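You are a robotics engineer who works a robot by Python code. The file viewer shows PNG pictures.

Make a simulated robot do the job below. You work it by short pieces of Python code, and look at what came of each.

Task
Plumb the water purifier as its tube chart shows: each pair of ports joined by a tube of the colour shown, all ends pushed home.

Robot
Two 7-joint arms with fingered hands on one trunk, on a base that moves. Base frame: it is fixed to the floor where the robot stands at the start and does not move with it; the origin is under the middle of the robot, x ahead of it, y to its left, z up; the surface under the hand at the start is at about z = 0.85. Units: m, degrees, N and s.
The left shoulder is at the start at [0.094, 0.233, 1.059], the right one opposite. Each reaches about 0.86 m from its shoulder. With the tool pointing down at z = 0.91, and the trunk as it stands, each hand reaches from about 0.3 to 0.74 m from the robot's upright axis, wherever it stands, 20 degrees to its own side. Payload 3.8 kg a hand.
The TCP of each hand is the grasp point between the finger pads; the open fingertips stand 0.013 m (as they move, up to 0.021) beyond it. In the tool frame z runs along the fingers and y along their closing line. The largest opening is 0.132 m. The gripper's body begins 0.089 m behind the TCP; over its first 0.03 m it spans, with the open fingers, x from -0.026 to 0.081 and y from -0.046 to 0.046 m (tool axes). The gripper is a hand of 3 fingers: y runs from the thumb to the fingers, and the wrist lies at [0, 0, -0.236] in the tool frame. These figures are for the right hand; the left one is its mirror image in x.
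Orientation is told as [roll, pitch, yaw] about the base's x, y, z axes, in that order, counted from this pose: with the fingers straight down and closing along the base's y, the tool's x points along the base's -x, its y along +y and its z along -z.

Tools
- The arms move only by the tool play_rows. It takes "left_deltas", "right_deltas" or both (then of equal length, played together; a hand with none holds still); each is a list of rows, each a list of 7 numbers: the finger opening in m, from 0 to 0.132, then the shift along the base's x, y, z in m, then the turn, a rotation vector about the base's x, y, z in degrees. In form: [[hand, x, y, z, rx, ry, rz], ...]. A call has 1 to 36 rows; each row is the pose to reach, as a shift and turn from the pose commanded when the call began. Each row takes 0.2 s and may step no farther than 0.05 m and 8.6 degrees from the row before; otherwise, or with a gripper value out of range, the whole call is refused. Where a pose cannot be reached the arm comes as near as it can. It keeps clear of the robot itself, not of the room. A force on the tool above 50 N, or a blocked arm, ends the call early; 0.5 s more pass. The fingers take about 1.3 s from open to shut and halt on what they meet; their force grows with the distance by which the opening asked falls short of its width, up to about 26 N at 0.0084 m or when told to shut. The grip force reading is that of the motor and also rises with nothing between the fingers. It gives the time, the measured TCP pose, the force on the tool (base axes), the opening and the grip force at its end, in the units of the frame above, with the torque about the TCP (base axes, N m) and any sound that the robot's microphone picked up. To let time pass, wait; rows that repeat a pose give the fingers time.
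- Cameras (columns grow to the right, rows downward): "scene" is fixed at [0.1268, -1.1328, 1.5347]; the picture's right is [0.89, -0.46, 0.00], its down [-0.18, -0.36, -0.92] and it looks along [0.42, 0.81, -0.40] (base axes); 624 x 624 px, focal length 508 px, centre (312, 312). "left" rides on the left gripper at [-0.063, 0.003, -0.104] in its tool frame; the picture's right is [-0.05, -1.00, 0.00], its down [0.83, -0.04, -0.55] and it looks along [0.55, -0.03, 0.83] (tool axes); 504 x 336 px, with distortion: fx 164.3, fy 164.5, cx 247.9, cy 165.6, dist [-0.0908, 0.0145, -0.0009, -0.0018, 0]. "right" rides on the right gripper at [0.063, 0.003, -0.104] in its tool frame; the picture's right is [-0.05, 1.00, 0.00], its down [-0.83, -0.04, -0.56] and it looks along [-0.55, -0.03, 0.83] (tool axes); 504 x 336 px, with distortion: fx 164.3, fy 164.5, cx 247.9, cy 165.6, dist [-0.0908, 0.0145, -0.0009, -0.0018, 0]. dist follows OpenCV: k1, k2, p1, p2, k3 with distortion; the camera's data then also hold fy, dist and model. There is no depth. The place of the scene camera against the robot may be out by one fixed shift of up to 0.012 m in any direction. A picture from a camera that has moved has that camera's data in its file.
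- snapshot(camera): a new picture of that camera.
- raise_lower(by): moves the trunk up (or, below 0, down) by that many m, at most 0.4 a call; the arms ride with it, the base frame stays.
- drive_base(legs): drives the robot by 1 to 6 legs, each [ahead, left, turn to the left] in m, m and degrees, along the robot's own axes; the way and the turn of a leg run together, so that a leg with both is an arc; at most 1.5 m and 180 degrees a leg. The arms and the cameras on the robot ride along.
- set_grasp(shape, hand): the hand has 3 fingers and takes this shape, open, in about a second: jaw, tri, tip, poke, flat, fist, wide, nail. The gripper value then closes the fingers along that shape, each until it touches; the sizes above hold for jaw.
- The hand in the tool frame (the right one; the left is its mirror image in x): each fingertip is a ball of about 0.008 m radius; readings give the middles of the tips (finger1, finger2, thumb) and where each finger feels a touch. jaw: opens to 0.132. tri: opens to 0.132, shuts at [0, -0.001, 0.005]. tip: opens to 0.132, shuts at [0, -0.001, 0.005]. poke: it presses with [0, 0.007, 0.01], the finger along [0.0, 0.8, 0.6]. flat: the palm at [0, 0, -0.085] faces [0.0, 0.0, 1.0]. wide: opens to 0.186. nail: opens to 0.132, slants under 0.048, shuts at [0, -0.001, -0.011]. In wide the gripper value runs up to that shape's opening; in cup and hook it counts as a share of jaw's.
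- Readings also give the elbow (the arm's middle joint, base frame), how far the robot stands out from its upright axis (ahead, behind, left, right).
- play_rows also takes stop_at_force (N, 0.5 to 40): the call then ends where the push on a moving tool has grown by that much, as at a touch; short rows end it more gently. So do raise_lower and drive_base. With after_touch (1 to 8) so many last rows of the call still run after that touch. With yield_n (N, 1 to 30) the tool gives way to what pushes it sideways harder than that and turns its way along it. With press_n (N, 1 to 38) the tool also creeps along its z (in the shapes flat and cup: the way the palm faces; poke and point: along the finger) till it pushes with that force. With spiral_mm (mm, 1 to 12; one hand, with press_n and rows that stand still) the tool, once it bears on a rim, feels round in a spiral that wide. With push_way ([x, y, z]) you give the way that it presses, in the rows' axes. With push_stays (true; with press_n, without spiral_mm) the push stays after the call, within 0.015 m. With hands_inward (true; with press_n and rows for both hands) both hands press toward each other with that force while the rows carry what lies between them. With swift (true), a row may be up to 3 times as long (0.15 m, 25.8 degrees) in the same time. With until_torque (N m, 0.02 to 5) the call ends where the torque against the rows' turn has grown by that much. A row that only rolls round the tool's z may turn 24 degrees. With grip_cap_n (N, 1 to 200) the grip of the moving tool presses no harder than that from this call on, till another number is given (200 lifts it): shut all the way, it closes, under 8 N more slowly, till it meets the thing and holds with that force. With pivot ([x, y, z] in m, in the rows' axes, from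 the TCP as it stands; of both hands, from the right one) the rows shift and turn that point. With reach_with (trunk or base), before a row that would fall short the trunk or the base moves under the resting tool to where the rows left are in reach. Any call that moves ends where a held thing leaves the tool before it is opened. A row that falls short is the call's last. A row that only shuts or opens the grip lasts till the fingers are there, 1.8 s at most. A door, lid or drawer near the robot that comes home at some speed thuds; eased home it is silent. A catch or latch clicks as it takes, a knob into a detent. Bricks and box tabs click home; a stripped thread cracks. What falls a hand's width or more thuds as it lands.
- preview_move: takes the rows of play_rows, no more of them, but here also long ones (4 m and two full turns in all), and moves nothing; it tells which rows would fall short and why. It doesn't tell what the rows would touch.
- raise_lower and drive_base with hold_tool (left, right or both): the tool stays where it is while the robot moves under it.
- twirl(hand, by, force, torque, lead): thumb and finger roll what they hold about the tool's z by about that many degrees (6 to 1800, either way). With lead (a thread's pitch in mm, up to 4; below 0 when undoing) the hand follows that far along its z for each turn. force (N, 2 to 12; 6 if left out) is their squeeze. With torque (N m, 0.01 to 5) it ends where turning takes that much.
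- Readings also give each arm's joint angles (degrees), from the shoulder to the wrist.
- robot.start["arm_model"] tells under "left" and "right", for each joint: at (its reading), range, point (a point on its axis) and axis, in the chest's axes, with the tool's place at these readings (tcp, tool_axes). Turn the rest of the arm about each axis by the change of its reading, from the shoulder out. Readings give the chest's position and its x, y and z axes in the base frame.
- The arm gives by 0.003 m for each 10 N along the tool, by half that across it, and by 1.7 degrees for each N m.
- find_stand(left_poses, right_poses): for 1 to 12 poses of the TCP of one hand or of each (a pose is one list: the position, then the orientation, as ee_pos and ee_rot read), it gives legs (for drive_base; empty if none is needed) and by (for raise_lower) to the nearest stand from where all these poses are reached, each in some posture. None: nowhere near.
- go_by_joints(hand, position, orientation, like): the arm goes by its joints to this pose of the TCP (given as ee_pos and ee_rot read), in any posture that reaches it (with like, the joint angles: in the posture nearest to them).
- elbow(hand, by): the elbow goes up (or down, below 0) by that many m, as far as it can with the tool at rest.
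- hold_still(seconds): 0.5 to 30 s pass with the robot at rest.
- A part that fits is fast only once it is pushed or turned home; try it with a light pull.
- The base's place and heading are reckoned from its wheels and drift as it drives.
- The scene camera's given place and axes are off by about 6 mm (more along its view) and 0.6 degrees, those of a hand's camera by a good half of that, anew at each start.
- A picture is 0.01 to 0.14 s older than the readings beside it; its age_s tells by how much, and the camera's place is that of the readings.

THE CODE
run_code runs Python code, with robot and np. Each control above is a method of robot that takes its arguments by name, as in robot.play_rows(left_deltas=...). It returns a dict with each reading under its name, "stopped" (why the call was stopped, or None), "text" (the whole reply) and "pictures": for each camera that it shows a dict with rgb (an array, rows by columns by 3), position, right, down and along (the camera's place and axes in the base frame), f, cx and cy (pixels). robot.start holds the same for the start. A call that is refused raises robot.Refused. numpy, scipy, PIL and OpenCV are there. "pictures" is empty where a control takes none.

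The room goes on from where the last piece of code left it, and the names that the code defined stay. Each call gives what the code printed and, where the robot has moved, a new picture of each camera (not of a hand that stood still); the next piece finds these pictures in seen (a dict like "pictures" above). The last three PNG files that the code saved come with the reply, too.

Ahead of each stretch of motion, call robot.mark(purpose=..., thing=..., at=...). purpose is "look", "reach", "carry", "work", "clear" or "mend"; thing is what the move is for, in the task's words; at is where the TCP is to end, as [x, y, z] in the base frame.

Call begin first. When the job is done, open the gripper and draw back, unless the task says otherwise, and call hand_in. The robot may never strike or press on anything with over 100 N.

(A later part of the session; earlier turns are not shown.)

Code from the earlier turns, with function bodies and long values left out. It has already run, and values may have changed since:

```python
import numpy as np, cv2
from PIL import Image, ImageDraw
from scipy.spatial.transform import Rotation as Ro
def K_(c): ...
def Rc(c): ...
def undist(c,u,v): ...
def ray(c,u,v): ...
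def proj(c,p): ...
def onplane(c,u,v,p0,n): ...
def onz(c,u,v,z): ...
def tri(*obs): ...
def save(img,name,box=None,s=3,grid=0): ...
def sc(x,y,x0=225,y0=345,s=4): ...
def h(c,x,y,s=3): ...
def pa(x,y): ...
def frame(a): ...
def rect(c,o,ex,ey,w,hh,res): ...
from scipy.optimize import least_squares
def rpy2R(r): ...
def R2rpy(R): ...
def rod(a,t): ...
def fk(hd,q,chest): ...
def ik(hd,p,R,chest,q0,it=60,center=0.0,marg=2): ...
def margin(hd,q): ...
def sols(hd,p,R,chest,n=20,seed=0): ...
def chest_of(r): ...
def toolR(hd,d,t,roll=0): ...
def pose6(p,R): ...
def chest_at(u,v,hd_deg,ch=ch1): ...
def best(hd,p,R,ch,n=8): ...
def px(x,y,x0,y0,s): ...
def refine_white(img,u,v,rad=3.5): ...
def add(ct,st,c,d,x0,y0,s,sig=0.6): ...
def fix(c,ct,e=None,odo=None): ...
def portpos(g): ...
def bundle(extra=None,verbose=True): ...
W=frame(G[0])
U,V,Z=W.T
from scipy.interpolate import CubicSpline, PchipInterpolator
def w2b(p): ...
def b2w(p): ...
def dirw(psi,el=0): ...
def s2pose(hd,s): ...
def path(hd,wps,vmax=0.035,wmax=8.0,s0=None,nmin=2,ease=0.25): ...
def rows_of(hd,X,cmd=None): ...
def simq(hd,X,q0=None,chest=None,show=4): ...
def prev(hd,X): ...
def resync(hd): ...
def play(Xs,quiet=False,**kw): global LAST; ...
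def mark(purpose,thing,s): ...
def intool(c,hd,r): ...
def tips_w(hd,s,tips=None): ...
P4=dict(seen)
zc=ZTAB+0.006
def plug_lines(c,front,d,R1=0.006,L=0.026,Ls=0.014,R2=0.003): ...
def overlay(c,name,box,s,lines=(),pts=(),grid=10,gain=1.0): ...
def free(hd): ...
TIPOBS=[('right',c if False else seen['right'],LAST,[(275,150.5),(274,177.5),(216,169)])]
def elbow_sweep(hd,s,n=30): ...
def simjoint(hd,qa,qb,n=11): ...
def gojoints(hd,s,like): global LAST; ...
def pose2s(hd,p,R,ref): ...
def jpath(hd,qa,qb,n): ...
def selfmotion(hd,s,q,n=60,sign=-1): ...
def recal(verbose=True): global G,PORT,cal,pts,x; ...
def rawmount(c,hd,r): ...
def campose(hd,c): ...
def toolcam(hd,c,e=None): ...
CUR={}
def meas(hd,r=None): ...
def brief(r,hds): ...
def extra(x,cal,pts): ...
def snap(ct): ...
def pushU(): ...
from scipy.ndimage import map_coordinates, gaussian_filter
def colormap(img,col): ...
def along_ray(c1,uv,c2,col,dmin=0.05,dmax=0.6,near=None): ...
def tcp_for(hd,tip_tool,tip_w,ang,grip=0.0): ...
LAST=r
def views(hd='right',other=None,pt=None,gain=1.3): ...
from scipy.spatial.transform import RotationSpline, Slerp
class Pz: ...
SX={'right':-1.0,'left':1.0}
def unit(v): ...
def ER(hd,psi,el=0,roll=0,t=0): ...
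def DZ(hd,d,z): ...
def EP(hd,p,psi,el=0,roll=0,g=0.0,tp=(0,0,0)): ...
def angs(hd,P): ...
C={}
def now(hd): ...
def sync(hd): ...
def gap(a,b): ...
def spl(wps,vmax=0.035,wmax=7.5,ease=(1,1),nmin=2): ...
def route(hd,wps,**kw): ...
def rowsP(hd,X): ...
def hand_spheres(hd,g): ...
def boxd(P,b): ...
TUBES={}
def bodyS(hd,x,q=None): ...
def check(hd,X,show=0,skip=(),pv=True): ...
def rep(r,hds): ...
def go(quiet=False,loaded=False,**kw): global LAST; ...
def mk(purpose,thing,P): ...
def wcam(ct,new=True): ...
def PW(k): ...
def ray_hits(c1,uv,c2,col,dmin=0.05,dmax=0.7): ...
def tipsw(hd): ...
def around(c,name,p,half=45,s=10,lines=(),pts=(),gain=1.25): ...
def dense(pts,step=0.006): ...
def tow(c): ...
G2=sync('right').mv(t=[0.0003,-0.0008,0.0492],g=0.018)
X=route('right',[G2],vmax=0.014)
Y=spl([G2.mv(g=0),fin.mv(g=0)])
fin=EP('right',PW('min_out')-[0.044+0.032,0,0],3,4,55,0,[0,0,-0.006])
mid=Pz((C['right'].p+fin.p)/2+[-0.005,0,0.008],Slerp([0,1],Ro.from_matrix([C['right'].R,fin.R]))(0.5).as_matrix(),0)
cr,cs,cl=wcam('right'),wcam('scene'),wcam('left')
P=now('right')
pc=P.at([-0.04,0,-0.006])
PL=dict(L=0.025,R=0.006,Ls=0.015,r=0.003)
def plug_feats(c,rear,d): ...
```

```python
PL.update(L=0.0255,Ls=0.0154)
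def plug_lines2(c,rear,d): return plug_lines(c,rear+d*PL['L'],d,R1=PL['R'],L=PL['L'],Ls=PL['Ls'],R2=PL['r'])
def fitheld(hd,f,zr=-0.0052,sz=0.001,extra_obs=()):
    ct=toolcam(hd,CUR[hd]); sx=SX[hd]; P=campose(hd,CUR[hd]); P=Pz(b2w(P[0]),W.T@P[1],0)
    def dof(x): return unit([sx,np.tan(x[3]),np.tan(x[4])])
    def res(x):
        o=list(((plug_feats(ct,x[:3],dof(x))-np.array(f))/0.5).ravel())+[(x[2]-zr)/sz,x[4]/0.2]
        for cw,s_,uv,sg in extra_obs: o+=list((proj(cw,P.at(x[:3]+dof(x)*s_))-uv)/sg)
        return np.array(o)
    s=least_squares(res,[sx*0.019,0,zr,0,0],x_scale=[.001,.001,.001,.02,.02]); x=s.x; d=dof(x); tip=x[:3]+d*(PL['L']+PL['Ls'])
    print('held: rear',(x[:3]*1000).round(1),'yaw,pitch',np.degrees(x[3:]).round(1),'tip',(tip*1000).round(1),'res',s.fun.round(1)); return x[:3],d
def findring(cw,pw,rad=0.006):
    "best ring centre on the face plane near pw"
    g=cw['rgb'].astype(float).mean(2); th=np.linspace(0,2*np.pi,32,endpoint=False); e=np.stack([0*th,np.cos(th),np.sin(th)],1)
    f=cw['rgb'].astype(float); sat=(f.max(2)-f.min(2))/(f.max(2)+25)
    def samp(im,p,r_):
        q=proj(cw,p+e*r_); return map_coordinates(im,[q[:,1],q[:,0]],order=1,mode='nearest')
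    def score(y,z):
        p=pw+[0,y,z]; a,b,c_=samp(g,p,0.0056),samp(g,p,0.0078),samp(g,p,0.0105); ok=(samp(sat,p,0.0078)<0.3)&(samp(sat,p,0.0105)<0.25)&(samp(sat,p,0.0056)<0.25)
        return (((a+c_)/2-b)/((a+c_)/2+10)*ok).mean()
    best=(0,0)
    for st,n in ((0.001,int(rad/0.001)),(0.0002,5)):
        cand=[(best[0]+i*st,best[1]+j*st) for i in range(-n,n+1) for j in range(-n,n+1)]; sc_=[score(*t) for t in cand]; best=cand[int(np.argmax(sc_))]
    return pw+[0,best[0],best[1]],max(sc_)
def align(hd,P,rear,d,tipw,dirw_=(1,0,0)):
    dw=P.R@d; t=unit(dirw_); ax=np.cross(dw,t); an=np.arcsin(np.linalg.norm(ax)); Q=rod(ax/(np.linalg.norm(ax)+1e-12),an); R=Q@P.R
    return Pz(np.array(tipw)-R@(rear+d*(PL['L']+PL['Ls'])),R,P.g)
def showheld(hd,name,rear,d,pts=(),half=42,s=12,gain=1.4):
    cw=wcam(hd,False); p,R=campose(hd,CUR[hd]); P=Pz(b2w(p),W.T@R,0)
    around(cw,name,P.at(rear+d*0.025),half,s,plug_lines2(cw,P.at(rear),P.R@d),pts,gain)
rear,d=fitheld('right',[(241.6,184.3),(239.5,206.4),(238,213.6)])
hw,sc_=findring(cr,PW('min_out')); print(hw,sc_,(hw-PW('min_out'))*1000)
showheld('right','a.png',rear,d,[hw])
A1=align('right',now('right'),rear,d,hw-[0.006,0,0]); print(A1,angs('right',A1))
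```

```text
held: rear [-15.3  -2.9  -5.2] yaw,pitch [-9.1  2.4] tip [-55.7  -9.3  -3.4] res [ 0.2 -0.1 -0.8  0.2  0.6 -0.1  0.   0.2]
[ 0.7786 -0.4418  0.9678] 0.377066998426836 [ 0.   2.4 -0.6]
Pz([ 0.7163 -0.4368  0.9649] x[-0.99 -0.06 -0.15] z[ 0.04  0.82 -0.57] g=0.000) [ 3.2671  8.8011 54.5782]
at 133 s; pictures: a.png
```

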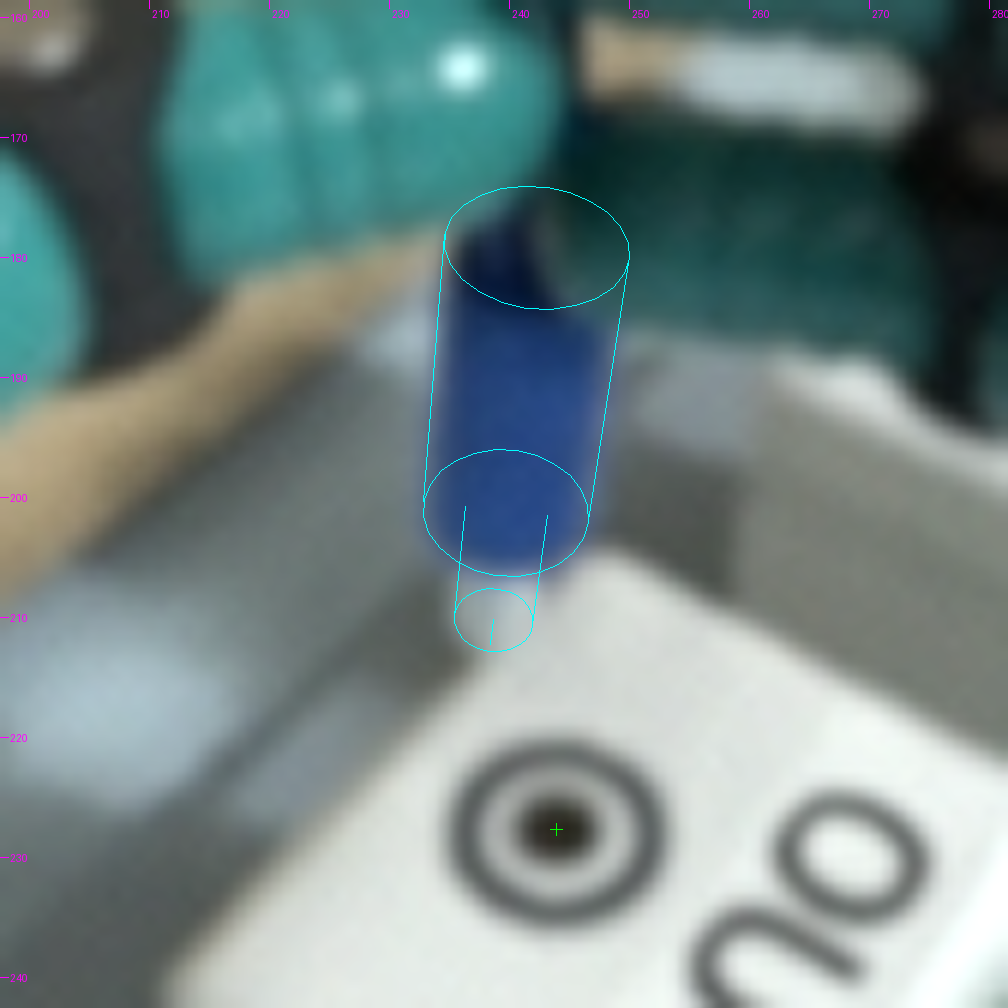

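```python
rear,d=fitheld('right',[(241.6,184.3),(239.5,206.4),(238,213.6)],zr=-0.004)
A1=align('right',now('right'),rear,d,hw-[0.005,0,0])
mk('carry','blue tube end to MINERAL OUT',A1)
r=go(right=route('right',[A1],vmax=0.008,wmax=3))
cr=wcam('right'); hw2,sc_=findring(cr,hw,0.003); print(hw2,sc_,(hw2-PW('min_out'))*1000); P=now('right'); print('tip-hole',(P.at(rear+d*0.0409)-hw2)*1000)
showheld('right','a.png',rear,d,[hw2])
```

```text
held: rear [-16.4  -3.   -4. ] yaw,pitch [-9.1  2. ] tip [-56.8  -9.5  -2.6] res [ 0.2 -0.1 -0.8  0.2  0.6 -0.1  0.   0.2]
right t 134.3 p [ 0.716  -0.4369  0.9665] ang [ 3.7  8.3 54.7] err [-0.2  1.   0.9] F [0.  0.  0.5] Fm  w 0.0 gf 8.7 q [50, 58, -19, 66, 115, -91, -89]
   tips [[0.0117, 0.0045, -0.0093], [-0.0115, 0.0052, -0.0091], [-0.0001, -0.0105, -0.0102]] touch None
[ 0.7786 -0.4416  0.9688] 0.35319683937148505 [0.  2.6 0.4]
tip-hole [-5.1445  0.8555 -0.3023]
at 134 s; pictures: scene, right, a.png
```

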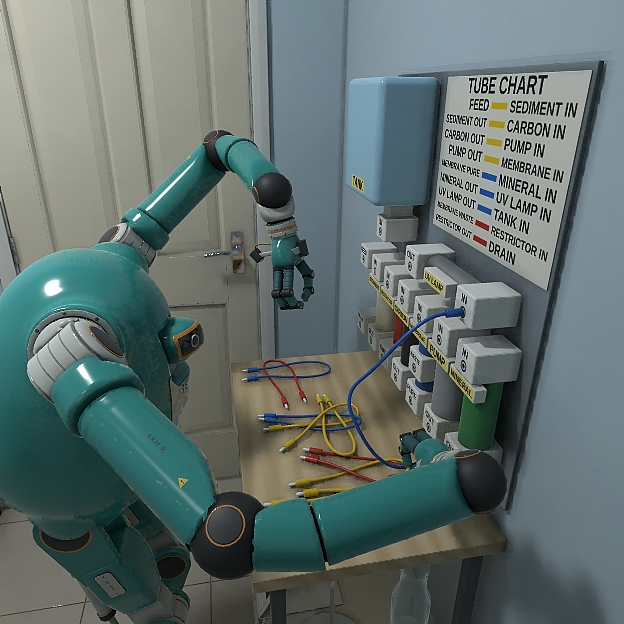

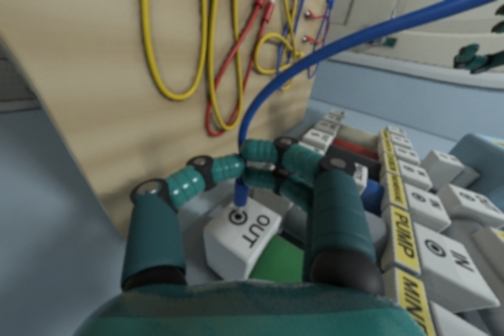

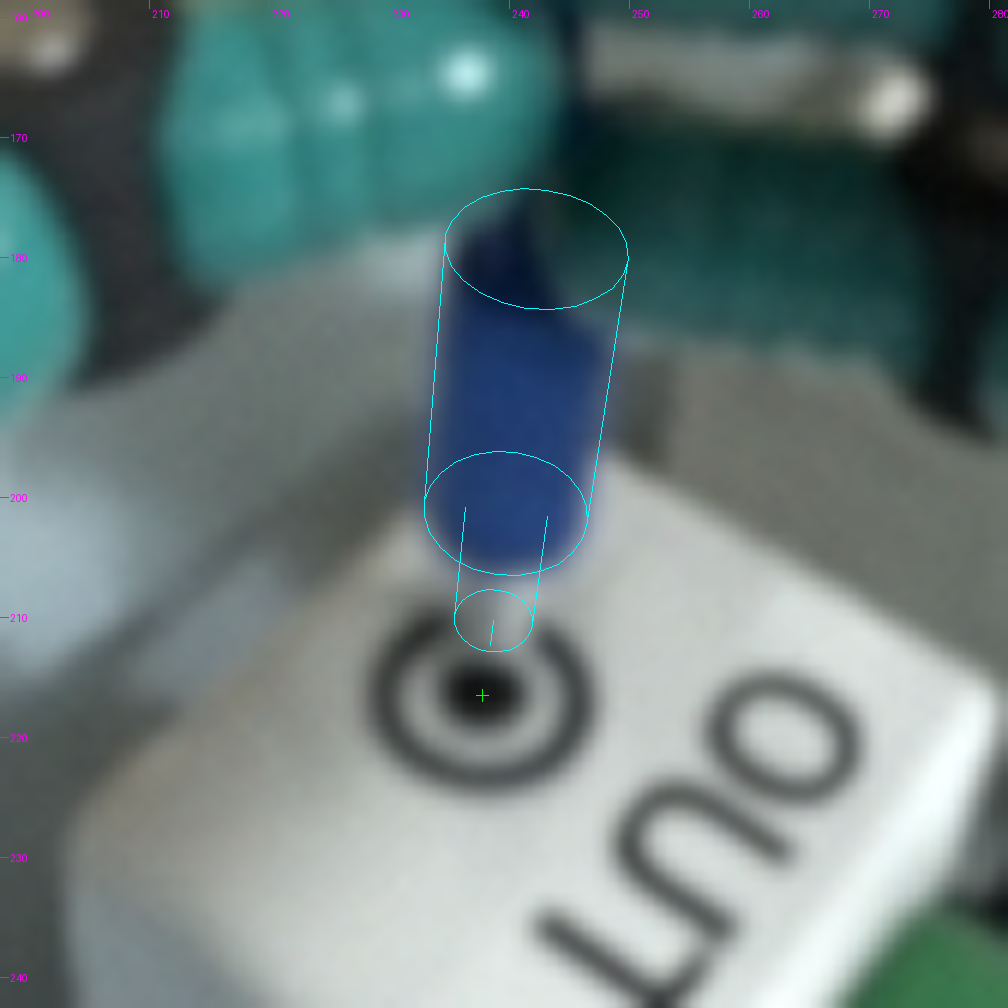

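```python
PU=[float(t) for t in U]; NU=[float(-t) for t in U]
def depth(hd,rear,d,hw): return (now(hd).at(rear+d*0.0409)-hw)*1000
def feed(hd,rear,d,hw,thing,dep=0.006):
    P=now(hd); e=hw-P.at(rear+d*0.0409); C[hd]=Pz(P.p,C[hd].R,0); a=C[hd].mv([0.0015,e[1],e[2]]); b=C[hd].mv([e[0]+dep,e[1],e[2]])
    mk('work',thing,b.mv([0.0154-dep,0,0]))
    r=go(**{hd:route(hd,[a,b],vmax=0.0025,ease=(0,0))},stop_at_force=3.5,loaded=True); dp=depth(hd,rear,d,hw); print('depth',dp.round(1)); return dp
dp=feed('right',rear,d,hw2,'blue tube end into MINERAL OUT')
showheld('right','a.png',rear,d,[hw2])
```

```text
right t 135.7 p [ 0.7212 -0.4401  0.965 ] ang [ 3.8  8.  54.6] err [-6.  -2.3 -1.8] F [-0.2 -0.5 -0.2] Fm  w 0.0 gf 9.1 q [52, 57, -19, 64, 115, -92, -90]
   tips [[0.0117, 0.0045, -0.0093], [-0.0115, 0.0052, -0.0091], [-0.0001, -0.0105, -0.0102]] touch None
  >> stopped in row 4 (right hand): the force on the tool changed by as much as was asked; the commanded pose now lies on the row's line, as far along as the tool got
depth [ 0.  -2.2 -2.1]
at 136 s; pictures: scene, right, a.png
```

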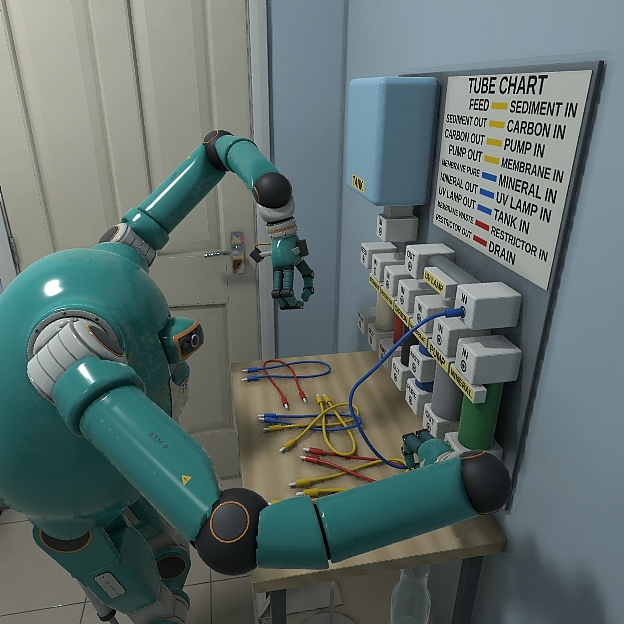

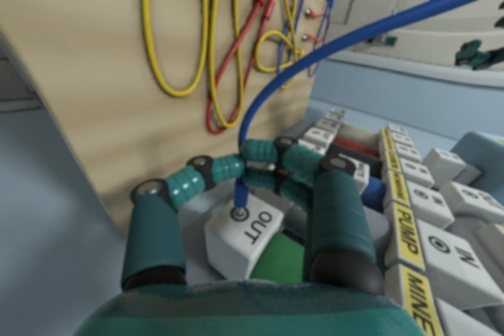

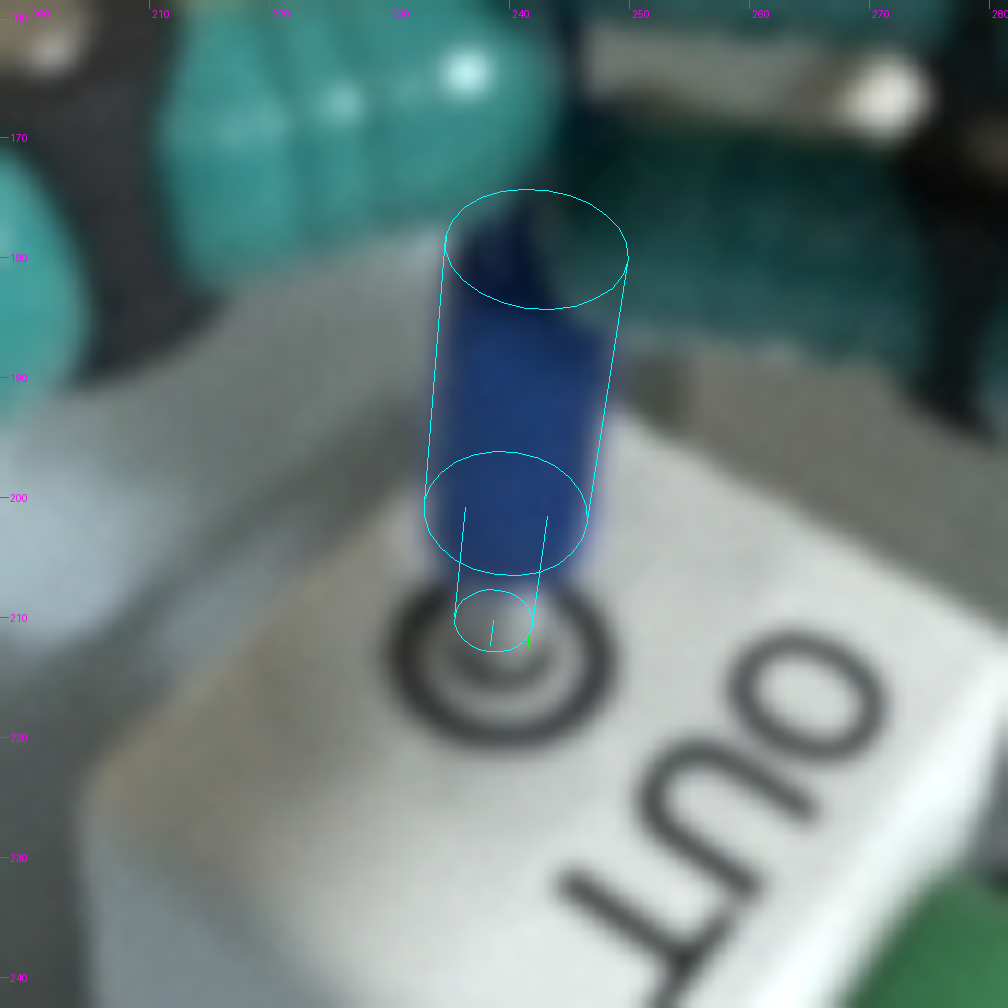

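```python
def ringtool(hd,pw):
    cw=wcam(hd); h_,s_=findring(cw,pw,0.004); p,R=campose(hd,CUR[hd]); return Pz(b2w(p),W.T@R,0).tool(h_),h_,s_
u0=now('right').p[0]
r=go(right=[C['right'].mv(t=[0,0.0003,-0.0008])]*6,press_n=6,push_way=PU); print('adv',(C['right'].p[0]-u0)*1000)
t_,h_,s_=ringtool('right',hw2); print(t_*1000,s_); showheld('right','a.png',rear,d,[h_])
```

```text
right t 137.0 p [ 0.7234 -0.4394  0.9676] ang [ 4.   8.5 54.5] err [2.3 1.1 1.9] F [-3.7  0.3  0. ] Fm [-2.9  0.3 -0. ] w 0.0 gf 8.8 q [53, 56, -19, 62, 114, -92, -90]
   tips [[0.0117, 0.0045, -0.0093], [-0.0115, 0.0052, -0.0091], [-0.0001, -0.0105, -0.0102]] touch None
adv 2.272934739263599
[-54.3951  -9.5489  -1.8263] 0.3435892306749425
at 137 s; pictures: scene, right, a.png
```

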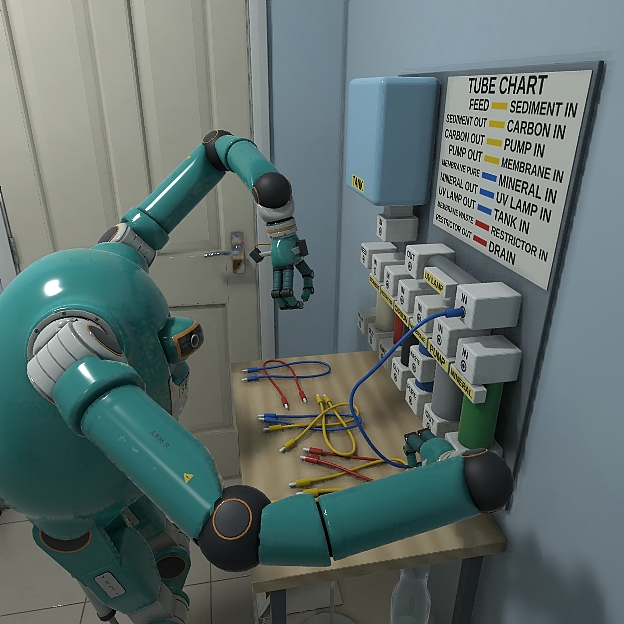

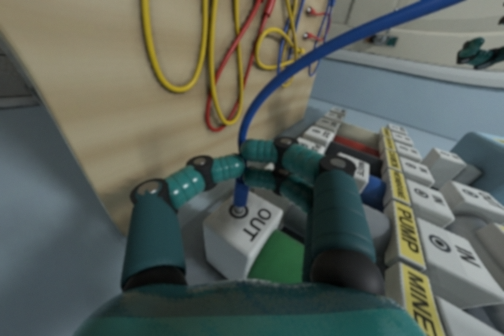

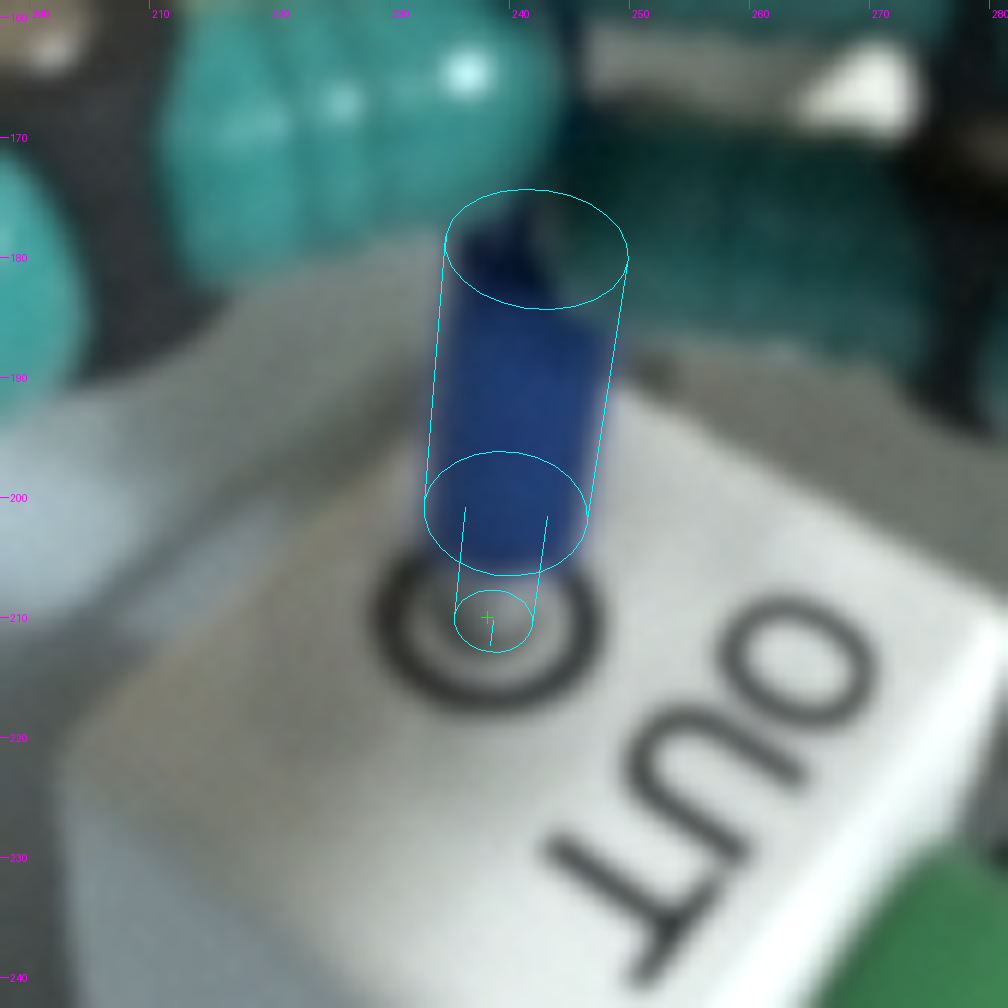

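```python
r=go(right=[C['right']]*14,press_n=13,push_way=PU); print('adv',(C['right'].p[0]-u0)*1000)
t_,h_,s_=ringtool('right',hw2); print(t_*1000,s_); showheld('right','a.png',rear,d,[h_])
```

```text
right t 140.0 p [ 0.7315 -0.4398  0.967 ] ang [ 4.   8.4 54.4] err [ 8.1 -0.4 -0.6] F [-11.6  -0.6   0.8] Fm [-8.1 -0.4  0.3] w 0.0 gf 8.2 q [55, 55, -20, 59, 113, -93, -91]
   tips [[0.0117, 0.0045, -0.0093], [-0.0122, 0.0066, -0.0085], [0.0005, -0.0085, -0.0095]] touch [None, [-0.0175, 0.0019, -0.0075], None]
adv 10.328223497116484
[-46.4666  -7.8646  -0.5708] 0.2519016527015391
at 140 s; pictures: scene, right, a.png
```

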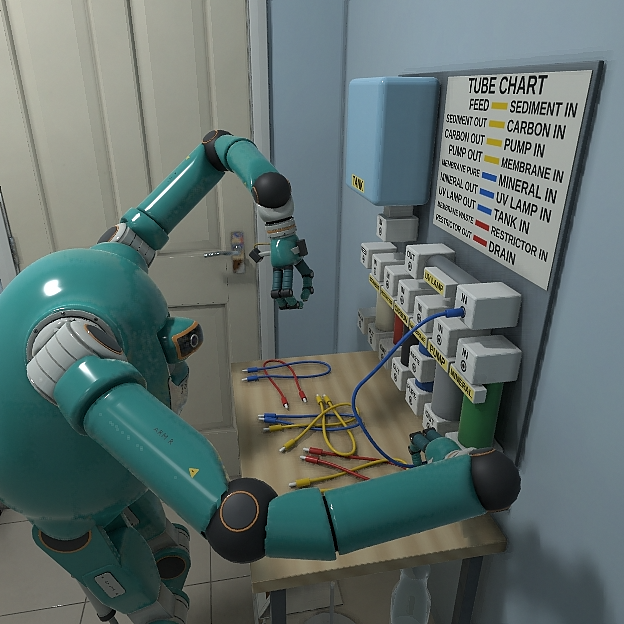

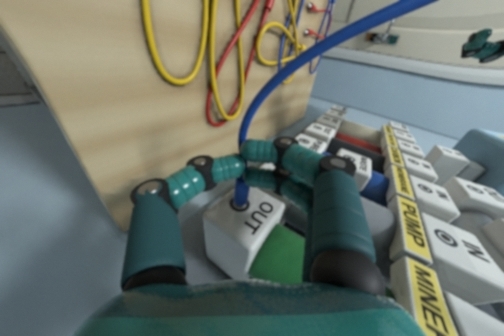

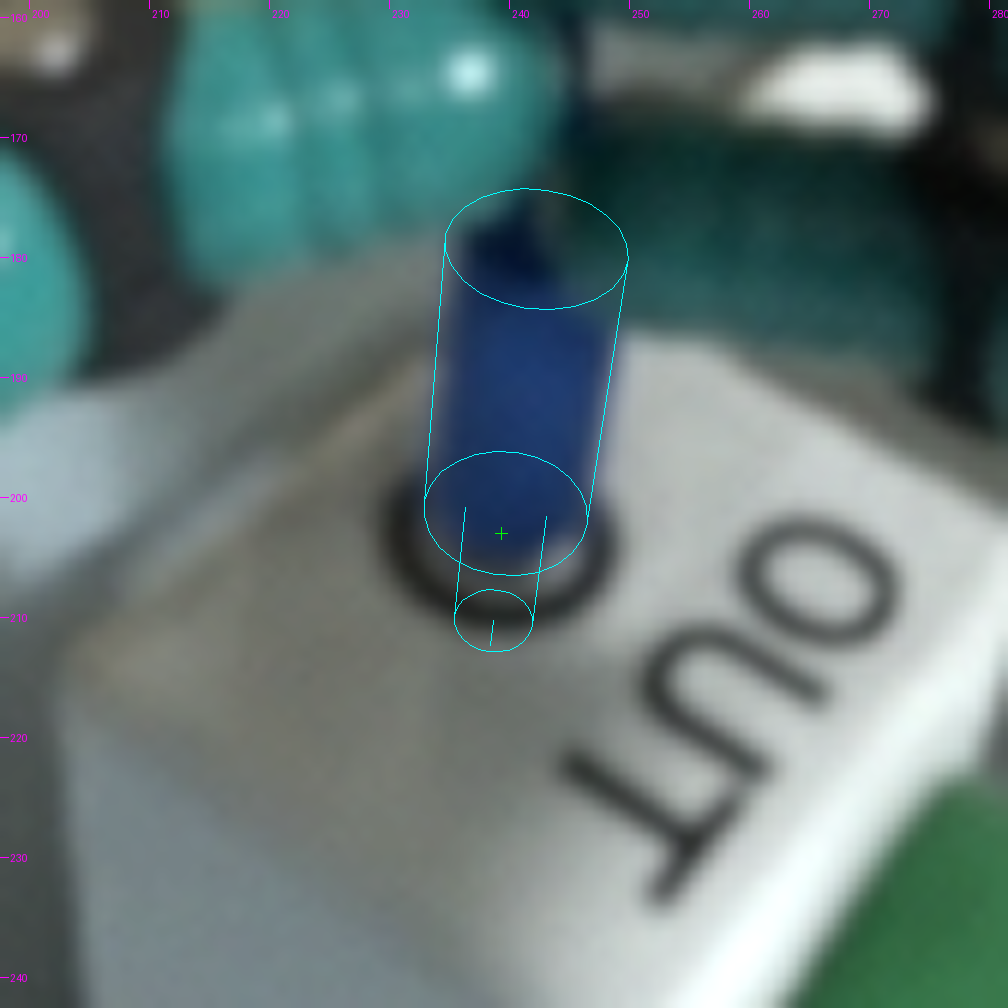

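```python
r=go(right=[C['right']]*8,press_n=18,push_way=PU); print('adv',(C['right'].p[0]-u0)*1000)
t_,h_,s_=ringtool('right',hw2); print(t_*1000,s_); showheld('right','a.png',rear,d,[h_])
```

```text
right t 142.0 p [ 0.737  -0.4389  0.9674] ang [ 4.2  8.5 54.5] err [5.5 1.  0.4] F [-17.4  -1.7   1.5] Fm [-13.4  -0.7   0.7] w 0.0 gf 8.7 q [56, 55, -20, 56, 113, -94, -92]
   tips [[0.0117, 0.0045, -0.0093], [-0.0122, 0.0066, -0.0085], [0.0005, -0.0085, -0.0095]] touch [None, [-0.0168, 0.0017, -0.0059], None]
  >> heard: snap
adv 15.796182188749675
[-40.9603  -7.8333  -1.9724] 0.03932467908888379
at 142 s; pictures: scene, right, a.png
```

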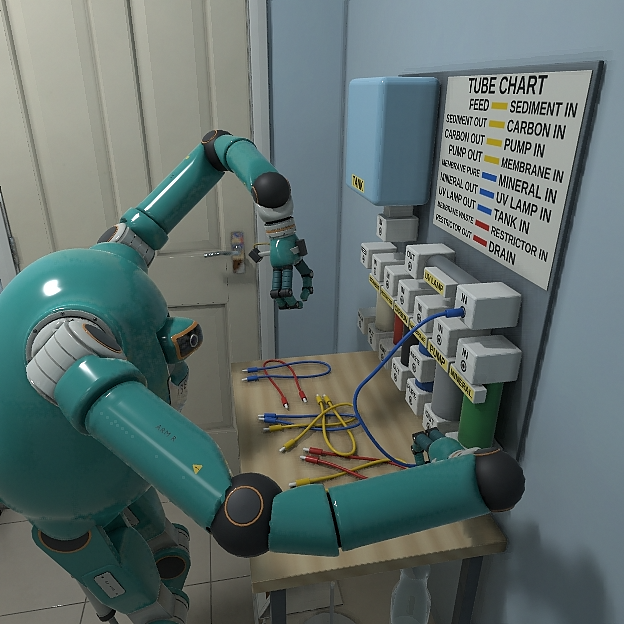

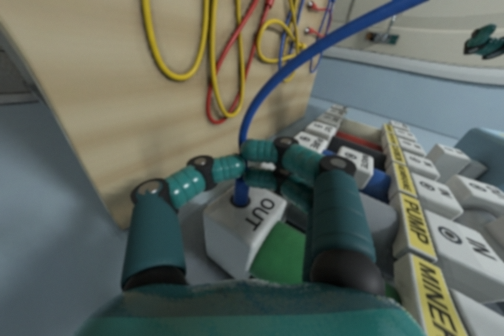

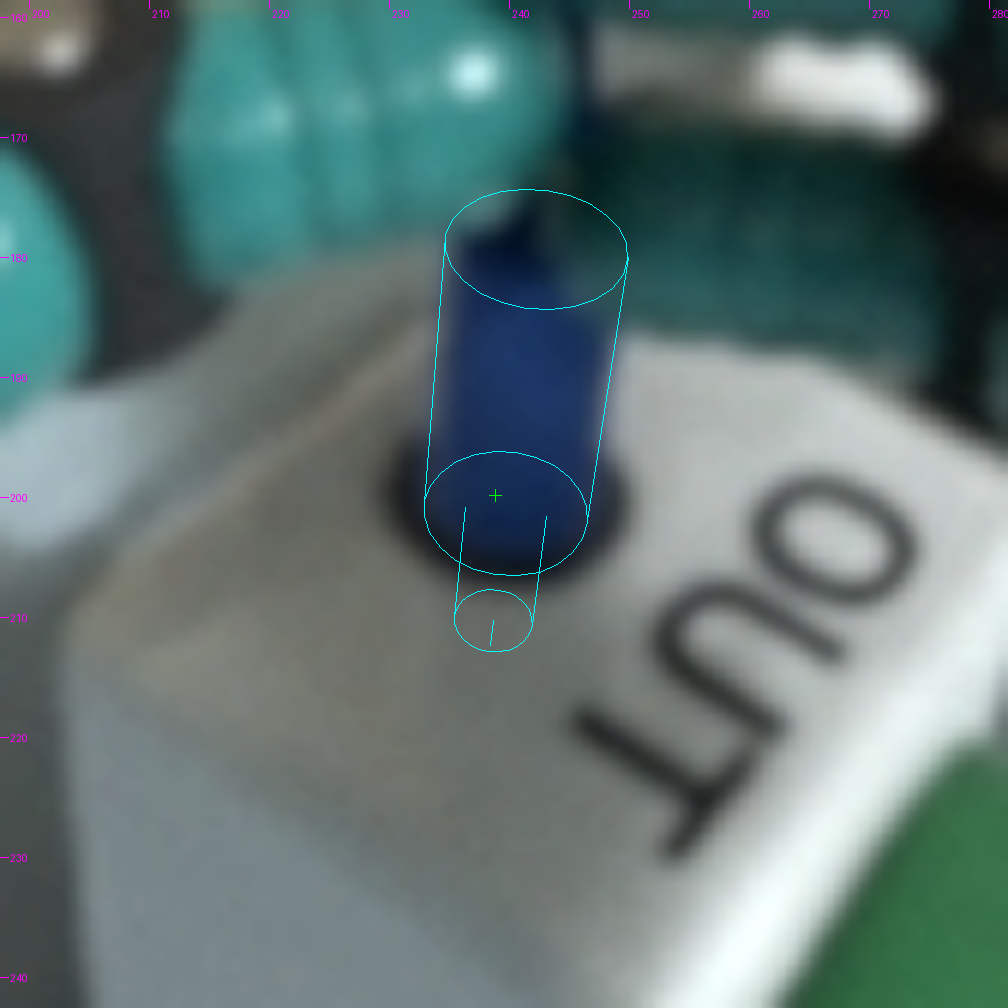

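```python
def pull(hd,thing):
    a=C[hd]; F=b2w(LAST[hd+'_contact_force'])[0]; b=a.mv([min(0,F)*0.00045,0,0]); mk('work',thing,a.mv([-0.002,0,0]))
    u0=now(hd).p[0]; r=go(**{hd:[b]*6},press_n=3,push_way=NU); print('pull moved mm',round((C[hd].p[0]-u0)*1000,1)); return r
r=pull('right','blue tube end in MINERAL OUT')
showheld('right','a.png',rear,d,[])
from scipy.ndimage import distance_transform_edt
def trace(init,cams,col,fix0=0,fix1=0,length=None,n=11,show=None):
    D=dense(init,0.002); idx=np.round(np.linspace(0,len(D)-1,n)).astype(int); P0_=D[idx]; P0_[-1]=init[-1]
    DT=[]
    for c in cams:
        m=colormap(c['rgb'],col)>0.35; DT.append(gaussian_filter(distance_transform_edt(~m)-0.5*distance_transform_edt(m),0.7)+1.5)
    t=np.linspace(0,1,n); tt=np.linspace(0,1,60)
    def cur(x): return CubicSpline(t,x.reshape(-1,3))(tt)
    def res(x):
        Q=cur(x); Pn=x.reshape(-1,3); o=[]
        for c,dt in zip(cams,DT):
            q=proj(c,Q); ins=(q[:,0]>1)&(q[:,1]>1)&(q[:,0]<dt.shape[1]-2)&(q[:,1]<dt.shape[0]-2)&((Q-c['position'])@c['along']>0.03)
            v=map_coordinates(dt,[q[:,1],q[:,0]],order=1,mode='nearest'); o+=list(np.where(ins,np.sqrt(np.log1p(np.clip(v,0,None)**2/4)),1.0))
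        sg=np.linalg.norm(np.diff(Pn,axis=0),axis=1); o+=list((sg-(sg.mean() if length is None else length/(n-1)))/0.004)
        o+=list((np.diff(Pn,2,axis=0)/0.02).ravel()); o+=list(((Pn-P0_)/0.06).ravel()); o+=list(np.minimum(Q[:,2]-0.853,0)/0.002)
        if fix0: o+=list((Pn[0]-P0_[0])/0.001)
        if fix1: o+=list((Pn[-1]-P0_[-1])/0.001)
        return np.array(o)
    s=least_squares(res,P0_.ravel(),x_scale=0.005,max_nfev=40,diff_step=None); return cur(s.x)
cs,cr,cl=wcam('scene'),wcam('right'),wcam('left')
for uv in [(250,112),(270,85),(300,64),(350,40),(400,12)]: print(uv,ray_hits(cr,uv,cs,'B',0.05,0.4))
rr=lambda k:PW(k)-[0.0255,0,0]
T=trace([rr('uv_in'),(0.70,-0.41,1.20),(0.66,-0.39,1.14),(0.645,-0.36,1.07),(0.655,-0.39,1.0),(0.70,-0.435,0.968),rr('min_out')],[cs,cr,cl],'B',1,1,0.412); print(T[::6])
TUBES['B1']=dense(T[::3])
overlay(cs,'b.png',(240,280,500,560),4,[proj(cs,T)],[])
im=rect(cs,np.array([0.80,0.17,zc]),np.array([0,-1,0]),np.array([-1,0,0]),0.72,0.38,0.0005); Image.fromarray(im).save('c.png')
```

```text
right t 143.5 p [ 0.7305 -0.4397  0.9676] ang [ 3.6  8.7 54.5] err [ 1.4 -0.8  0.2] F [ 4.5 -0.2  0.5] Fm [ 6.4 -1.1  0.8] w 0.0 gf 9.1 q [54, 56, -19, 61, 114, -93, -91]
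   tips [[0.0117, 0.0045, -0.0093], [-0.0117, 0.0053, -0.0094], [0.0005, -0.0085, -0.0095]] touch None
pull moved mm -6.4
(250, 112) [([0.6954, -0.44, 0.9675], 38.0)]
(270, 85) [([0.6788, -0.4316, 0.974], 58.0)]
(300, 64) [([0.6668, -0.3625, 0.9655], 216.0), ([0.6699, -0.2209, 0.9168], 22.5)]
(350, 40) [([0.6559, -0.4627, 1.0134], 36.5), ([0.6459, -0.3754, 1.0018], 72.5), ([0.6406, -0.3289, 0.9956], 12.5), ([0.6188, -0.1379, 0.9702], 10.0)]
(400, 12) [([0.6408, -0.428, 1.0235], 96.5), ([0.6271, -0.3678, 1.0245], 9.0), ([0.5959, -0.2302, 1.0267], 7.0), ([0.5835, -0.1754, 1.0276], 10.5)]
[[ 0.7529 -0.4175  1.2284]
 [ 0.7225 -0.3957  1.2027]
 [ 0.6977 -0.3827  1.1673]
 [ 0.6755 -0.3715  1.1299]
 [ 0.6505 -0.3617  1.0929]
 [ 0.6276 -0.3628  1.0538]
 [ 0.6351 -0.3788  1.0173]
 [ 0.6556 -0.398   0.9904]
 [ 0.6794 -0.4244  0.9699]
 [ 0.7168 -0.4382  0.963 ]]
at 143 s; pictures: scene, right, a.png, b.png, c.png
```

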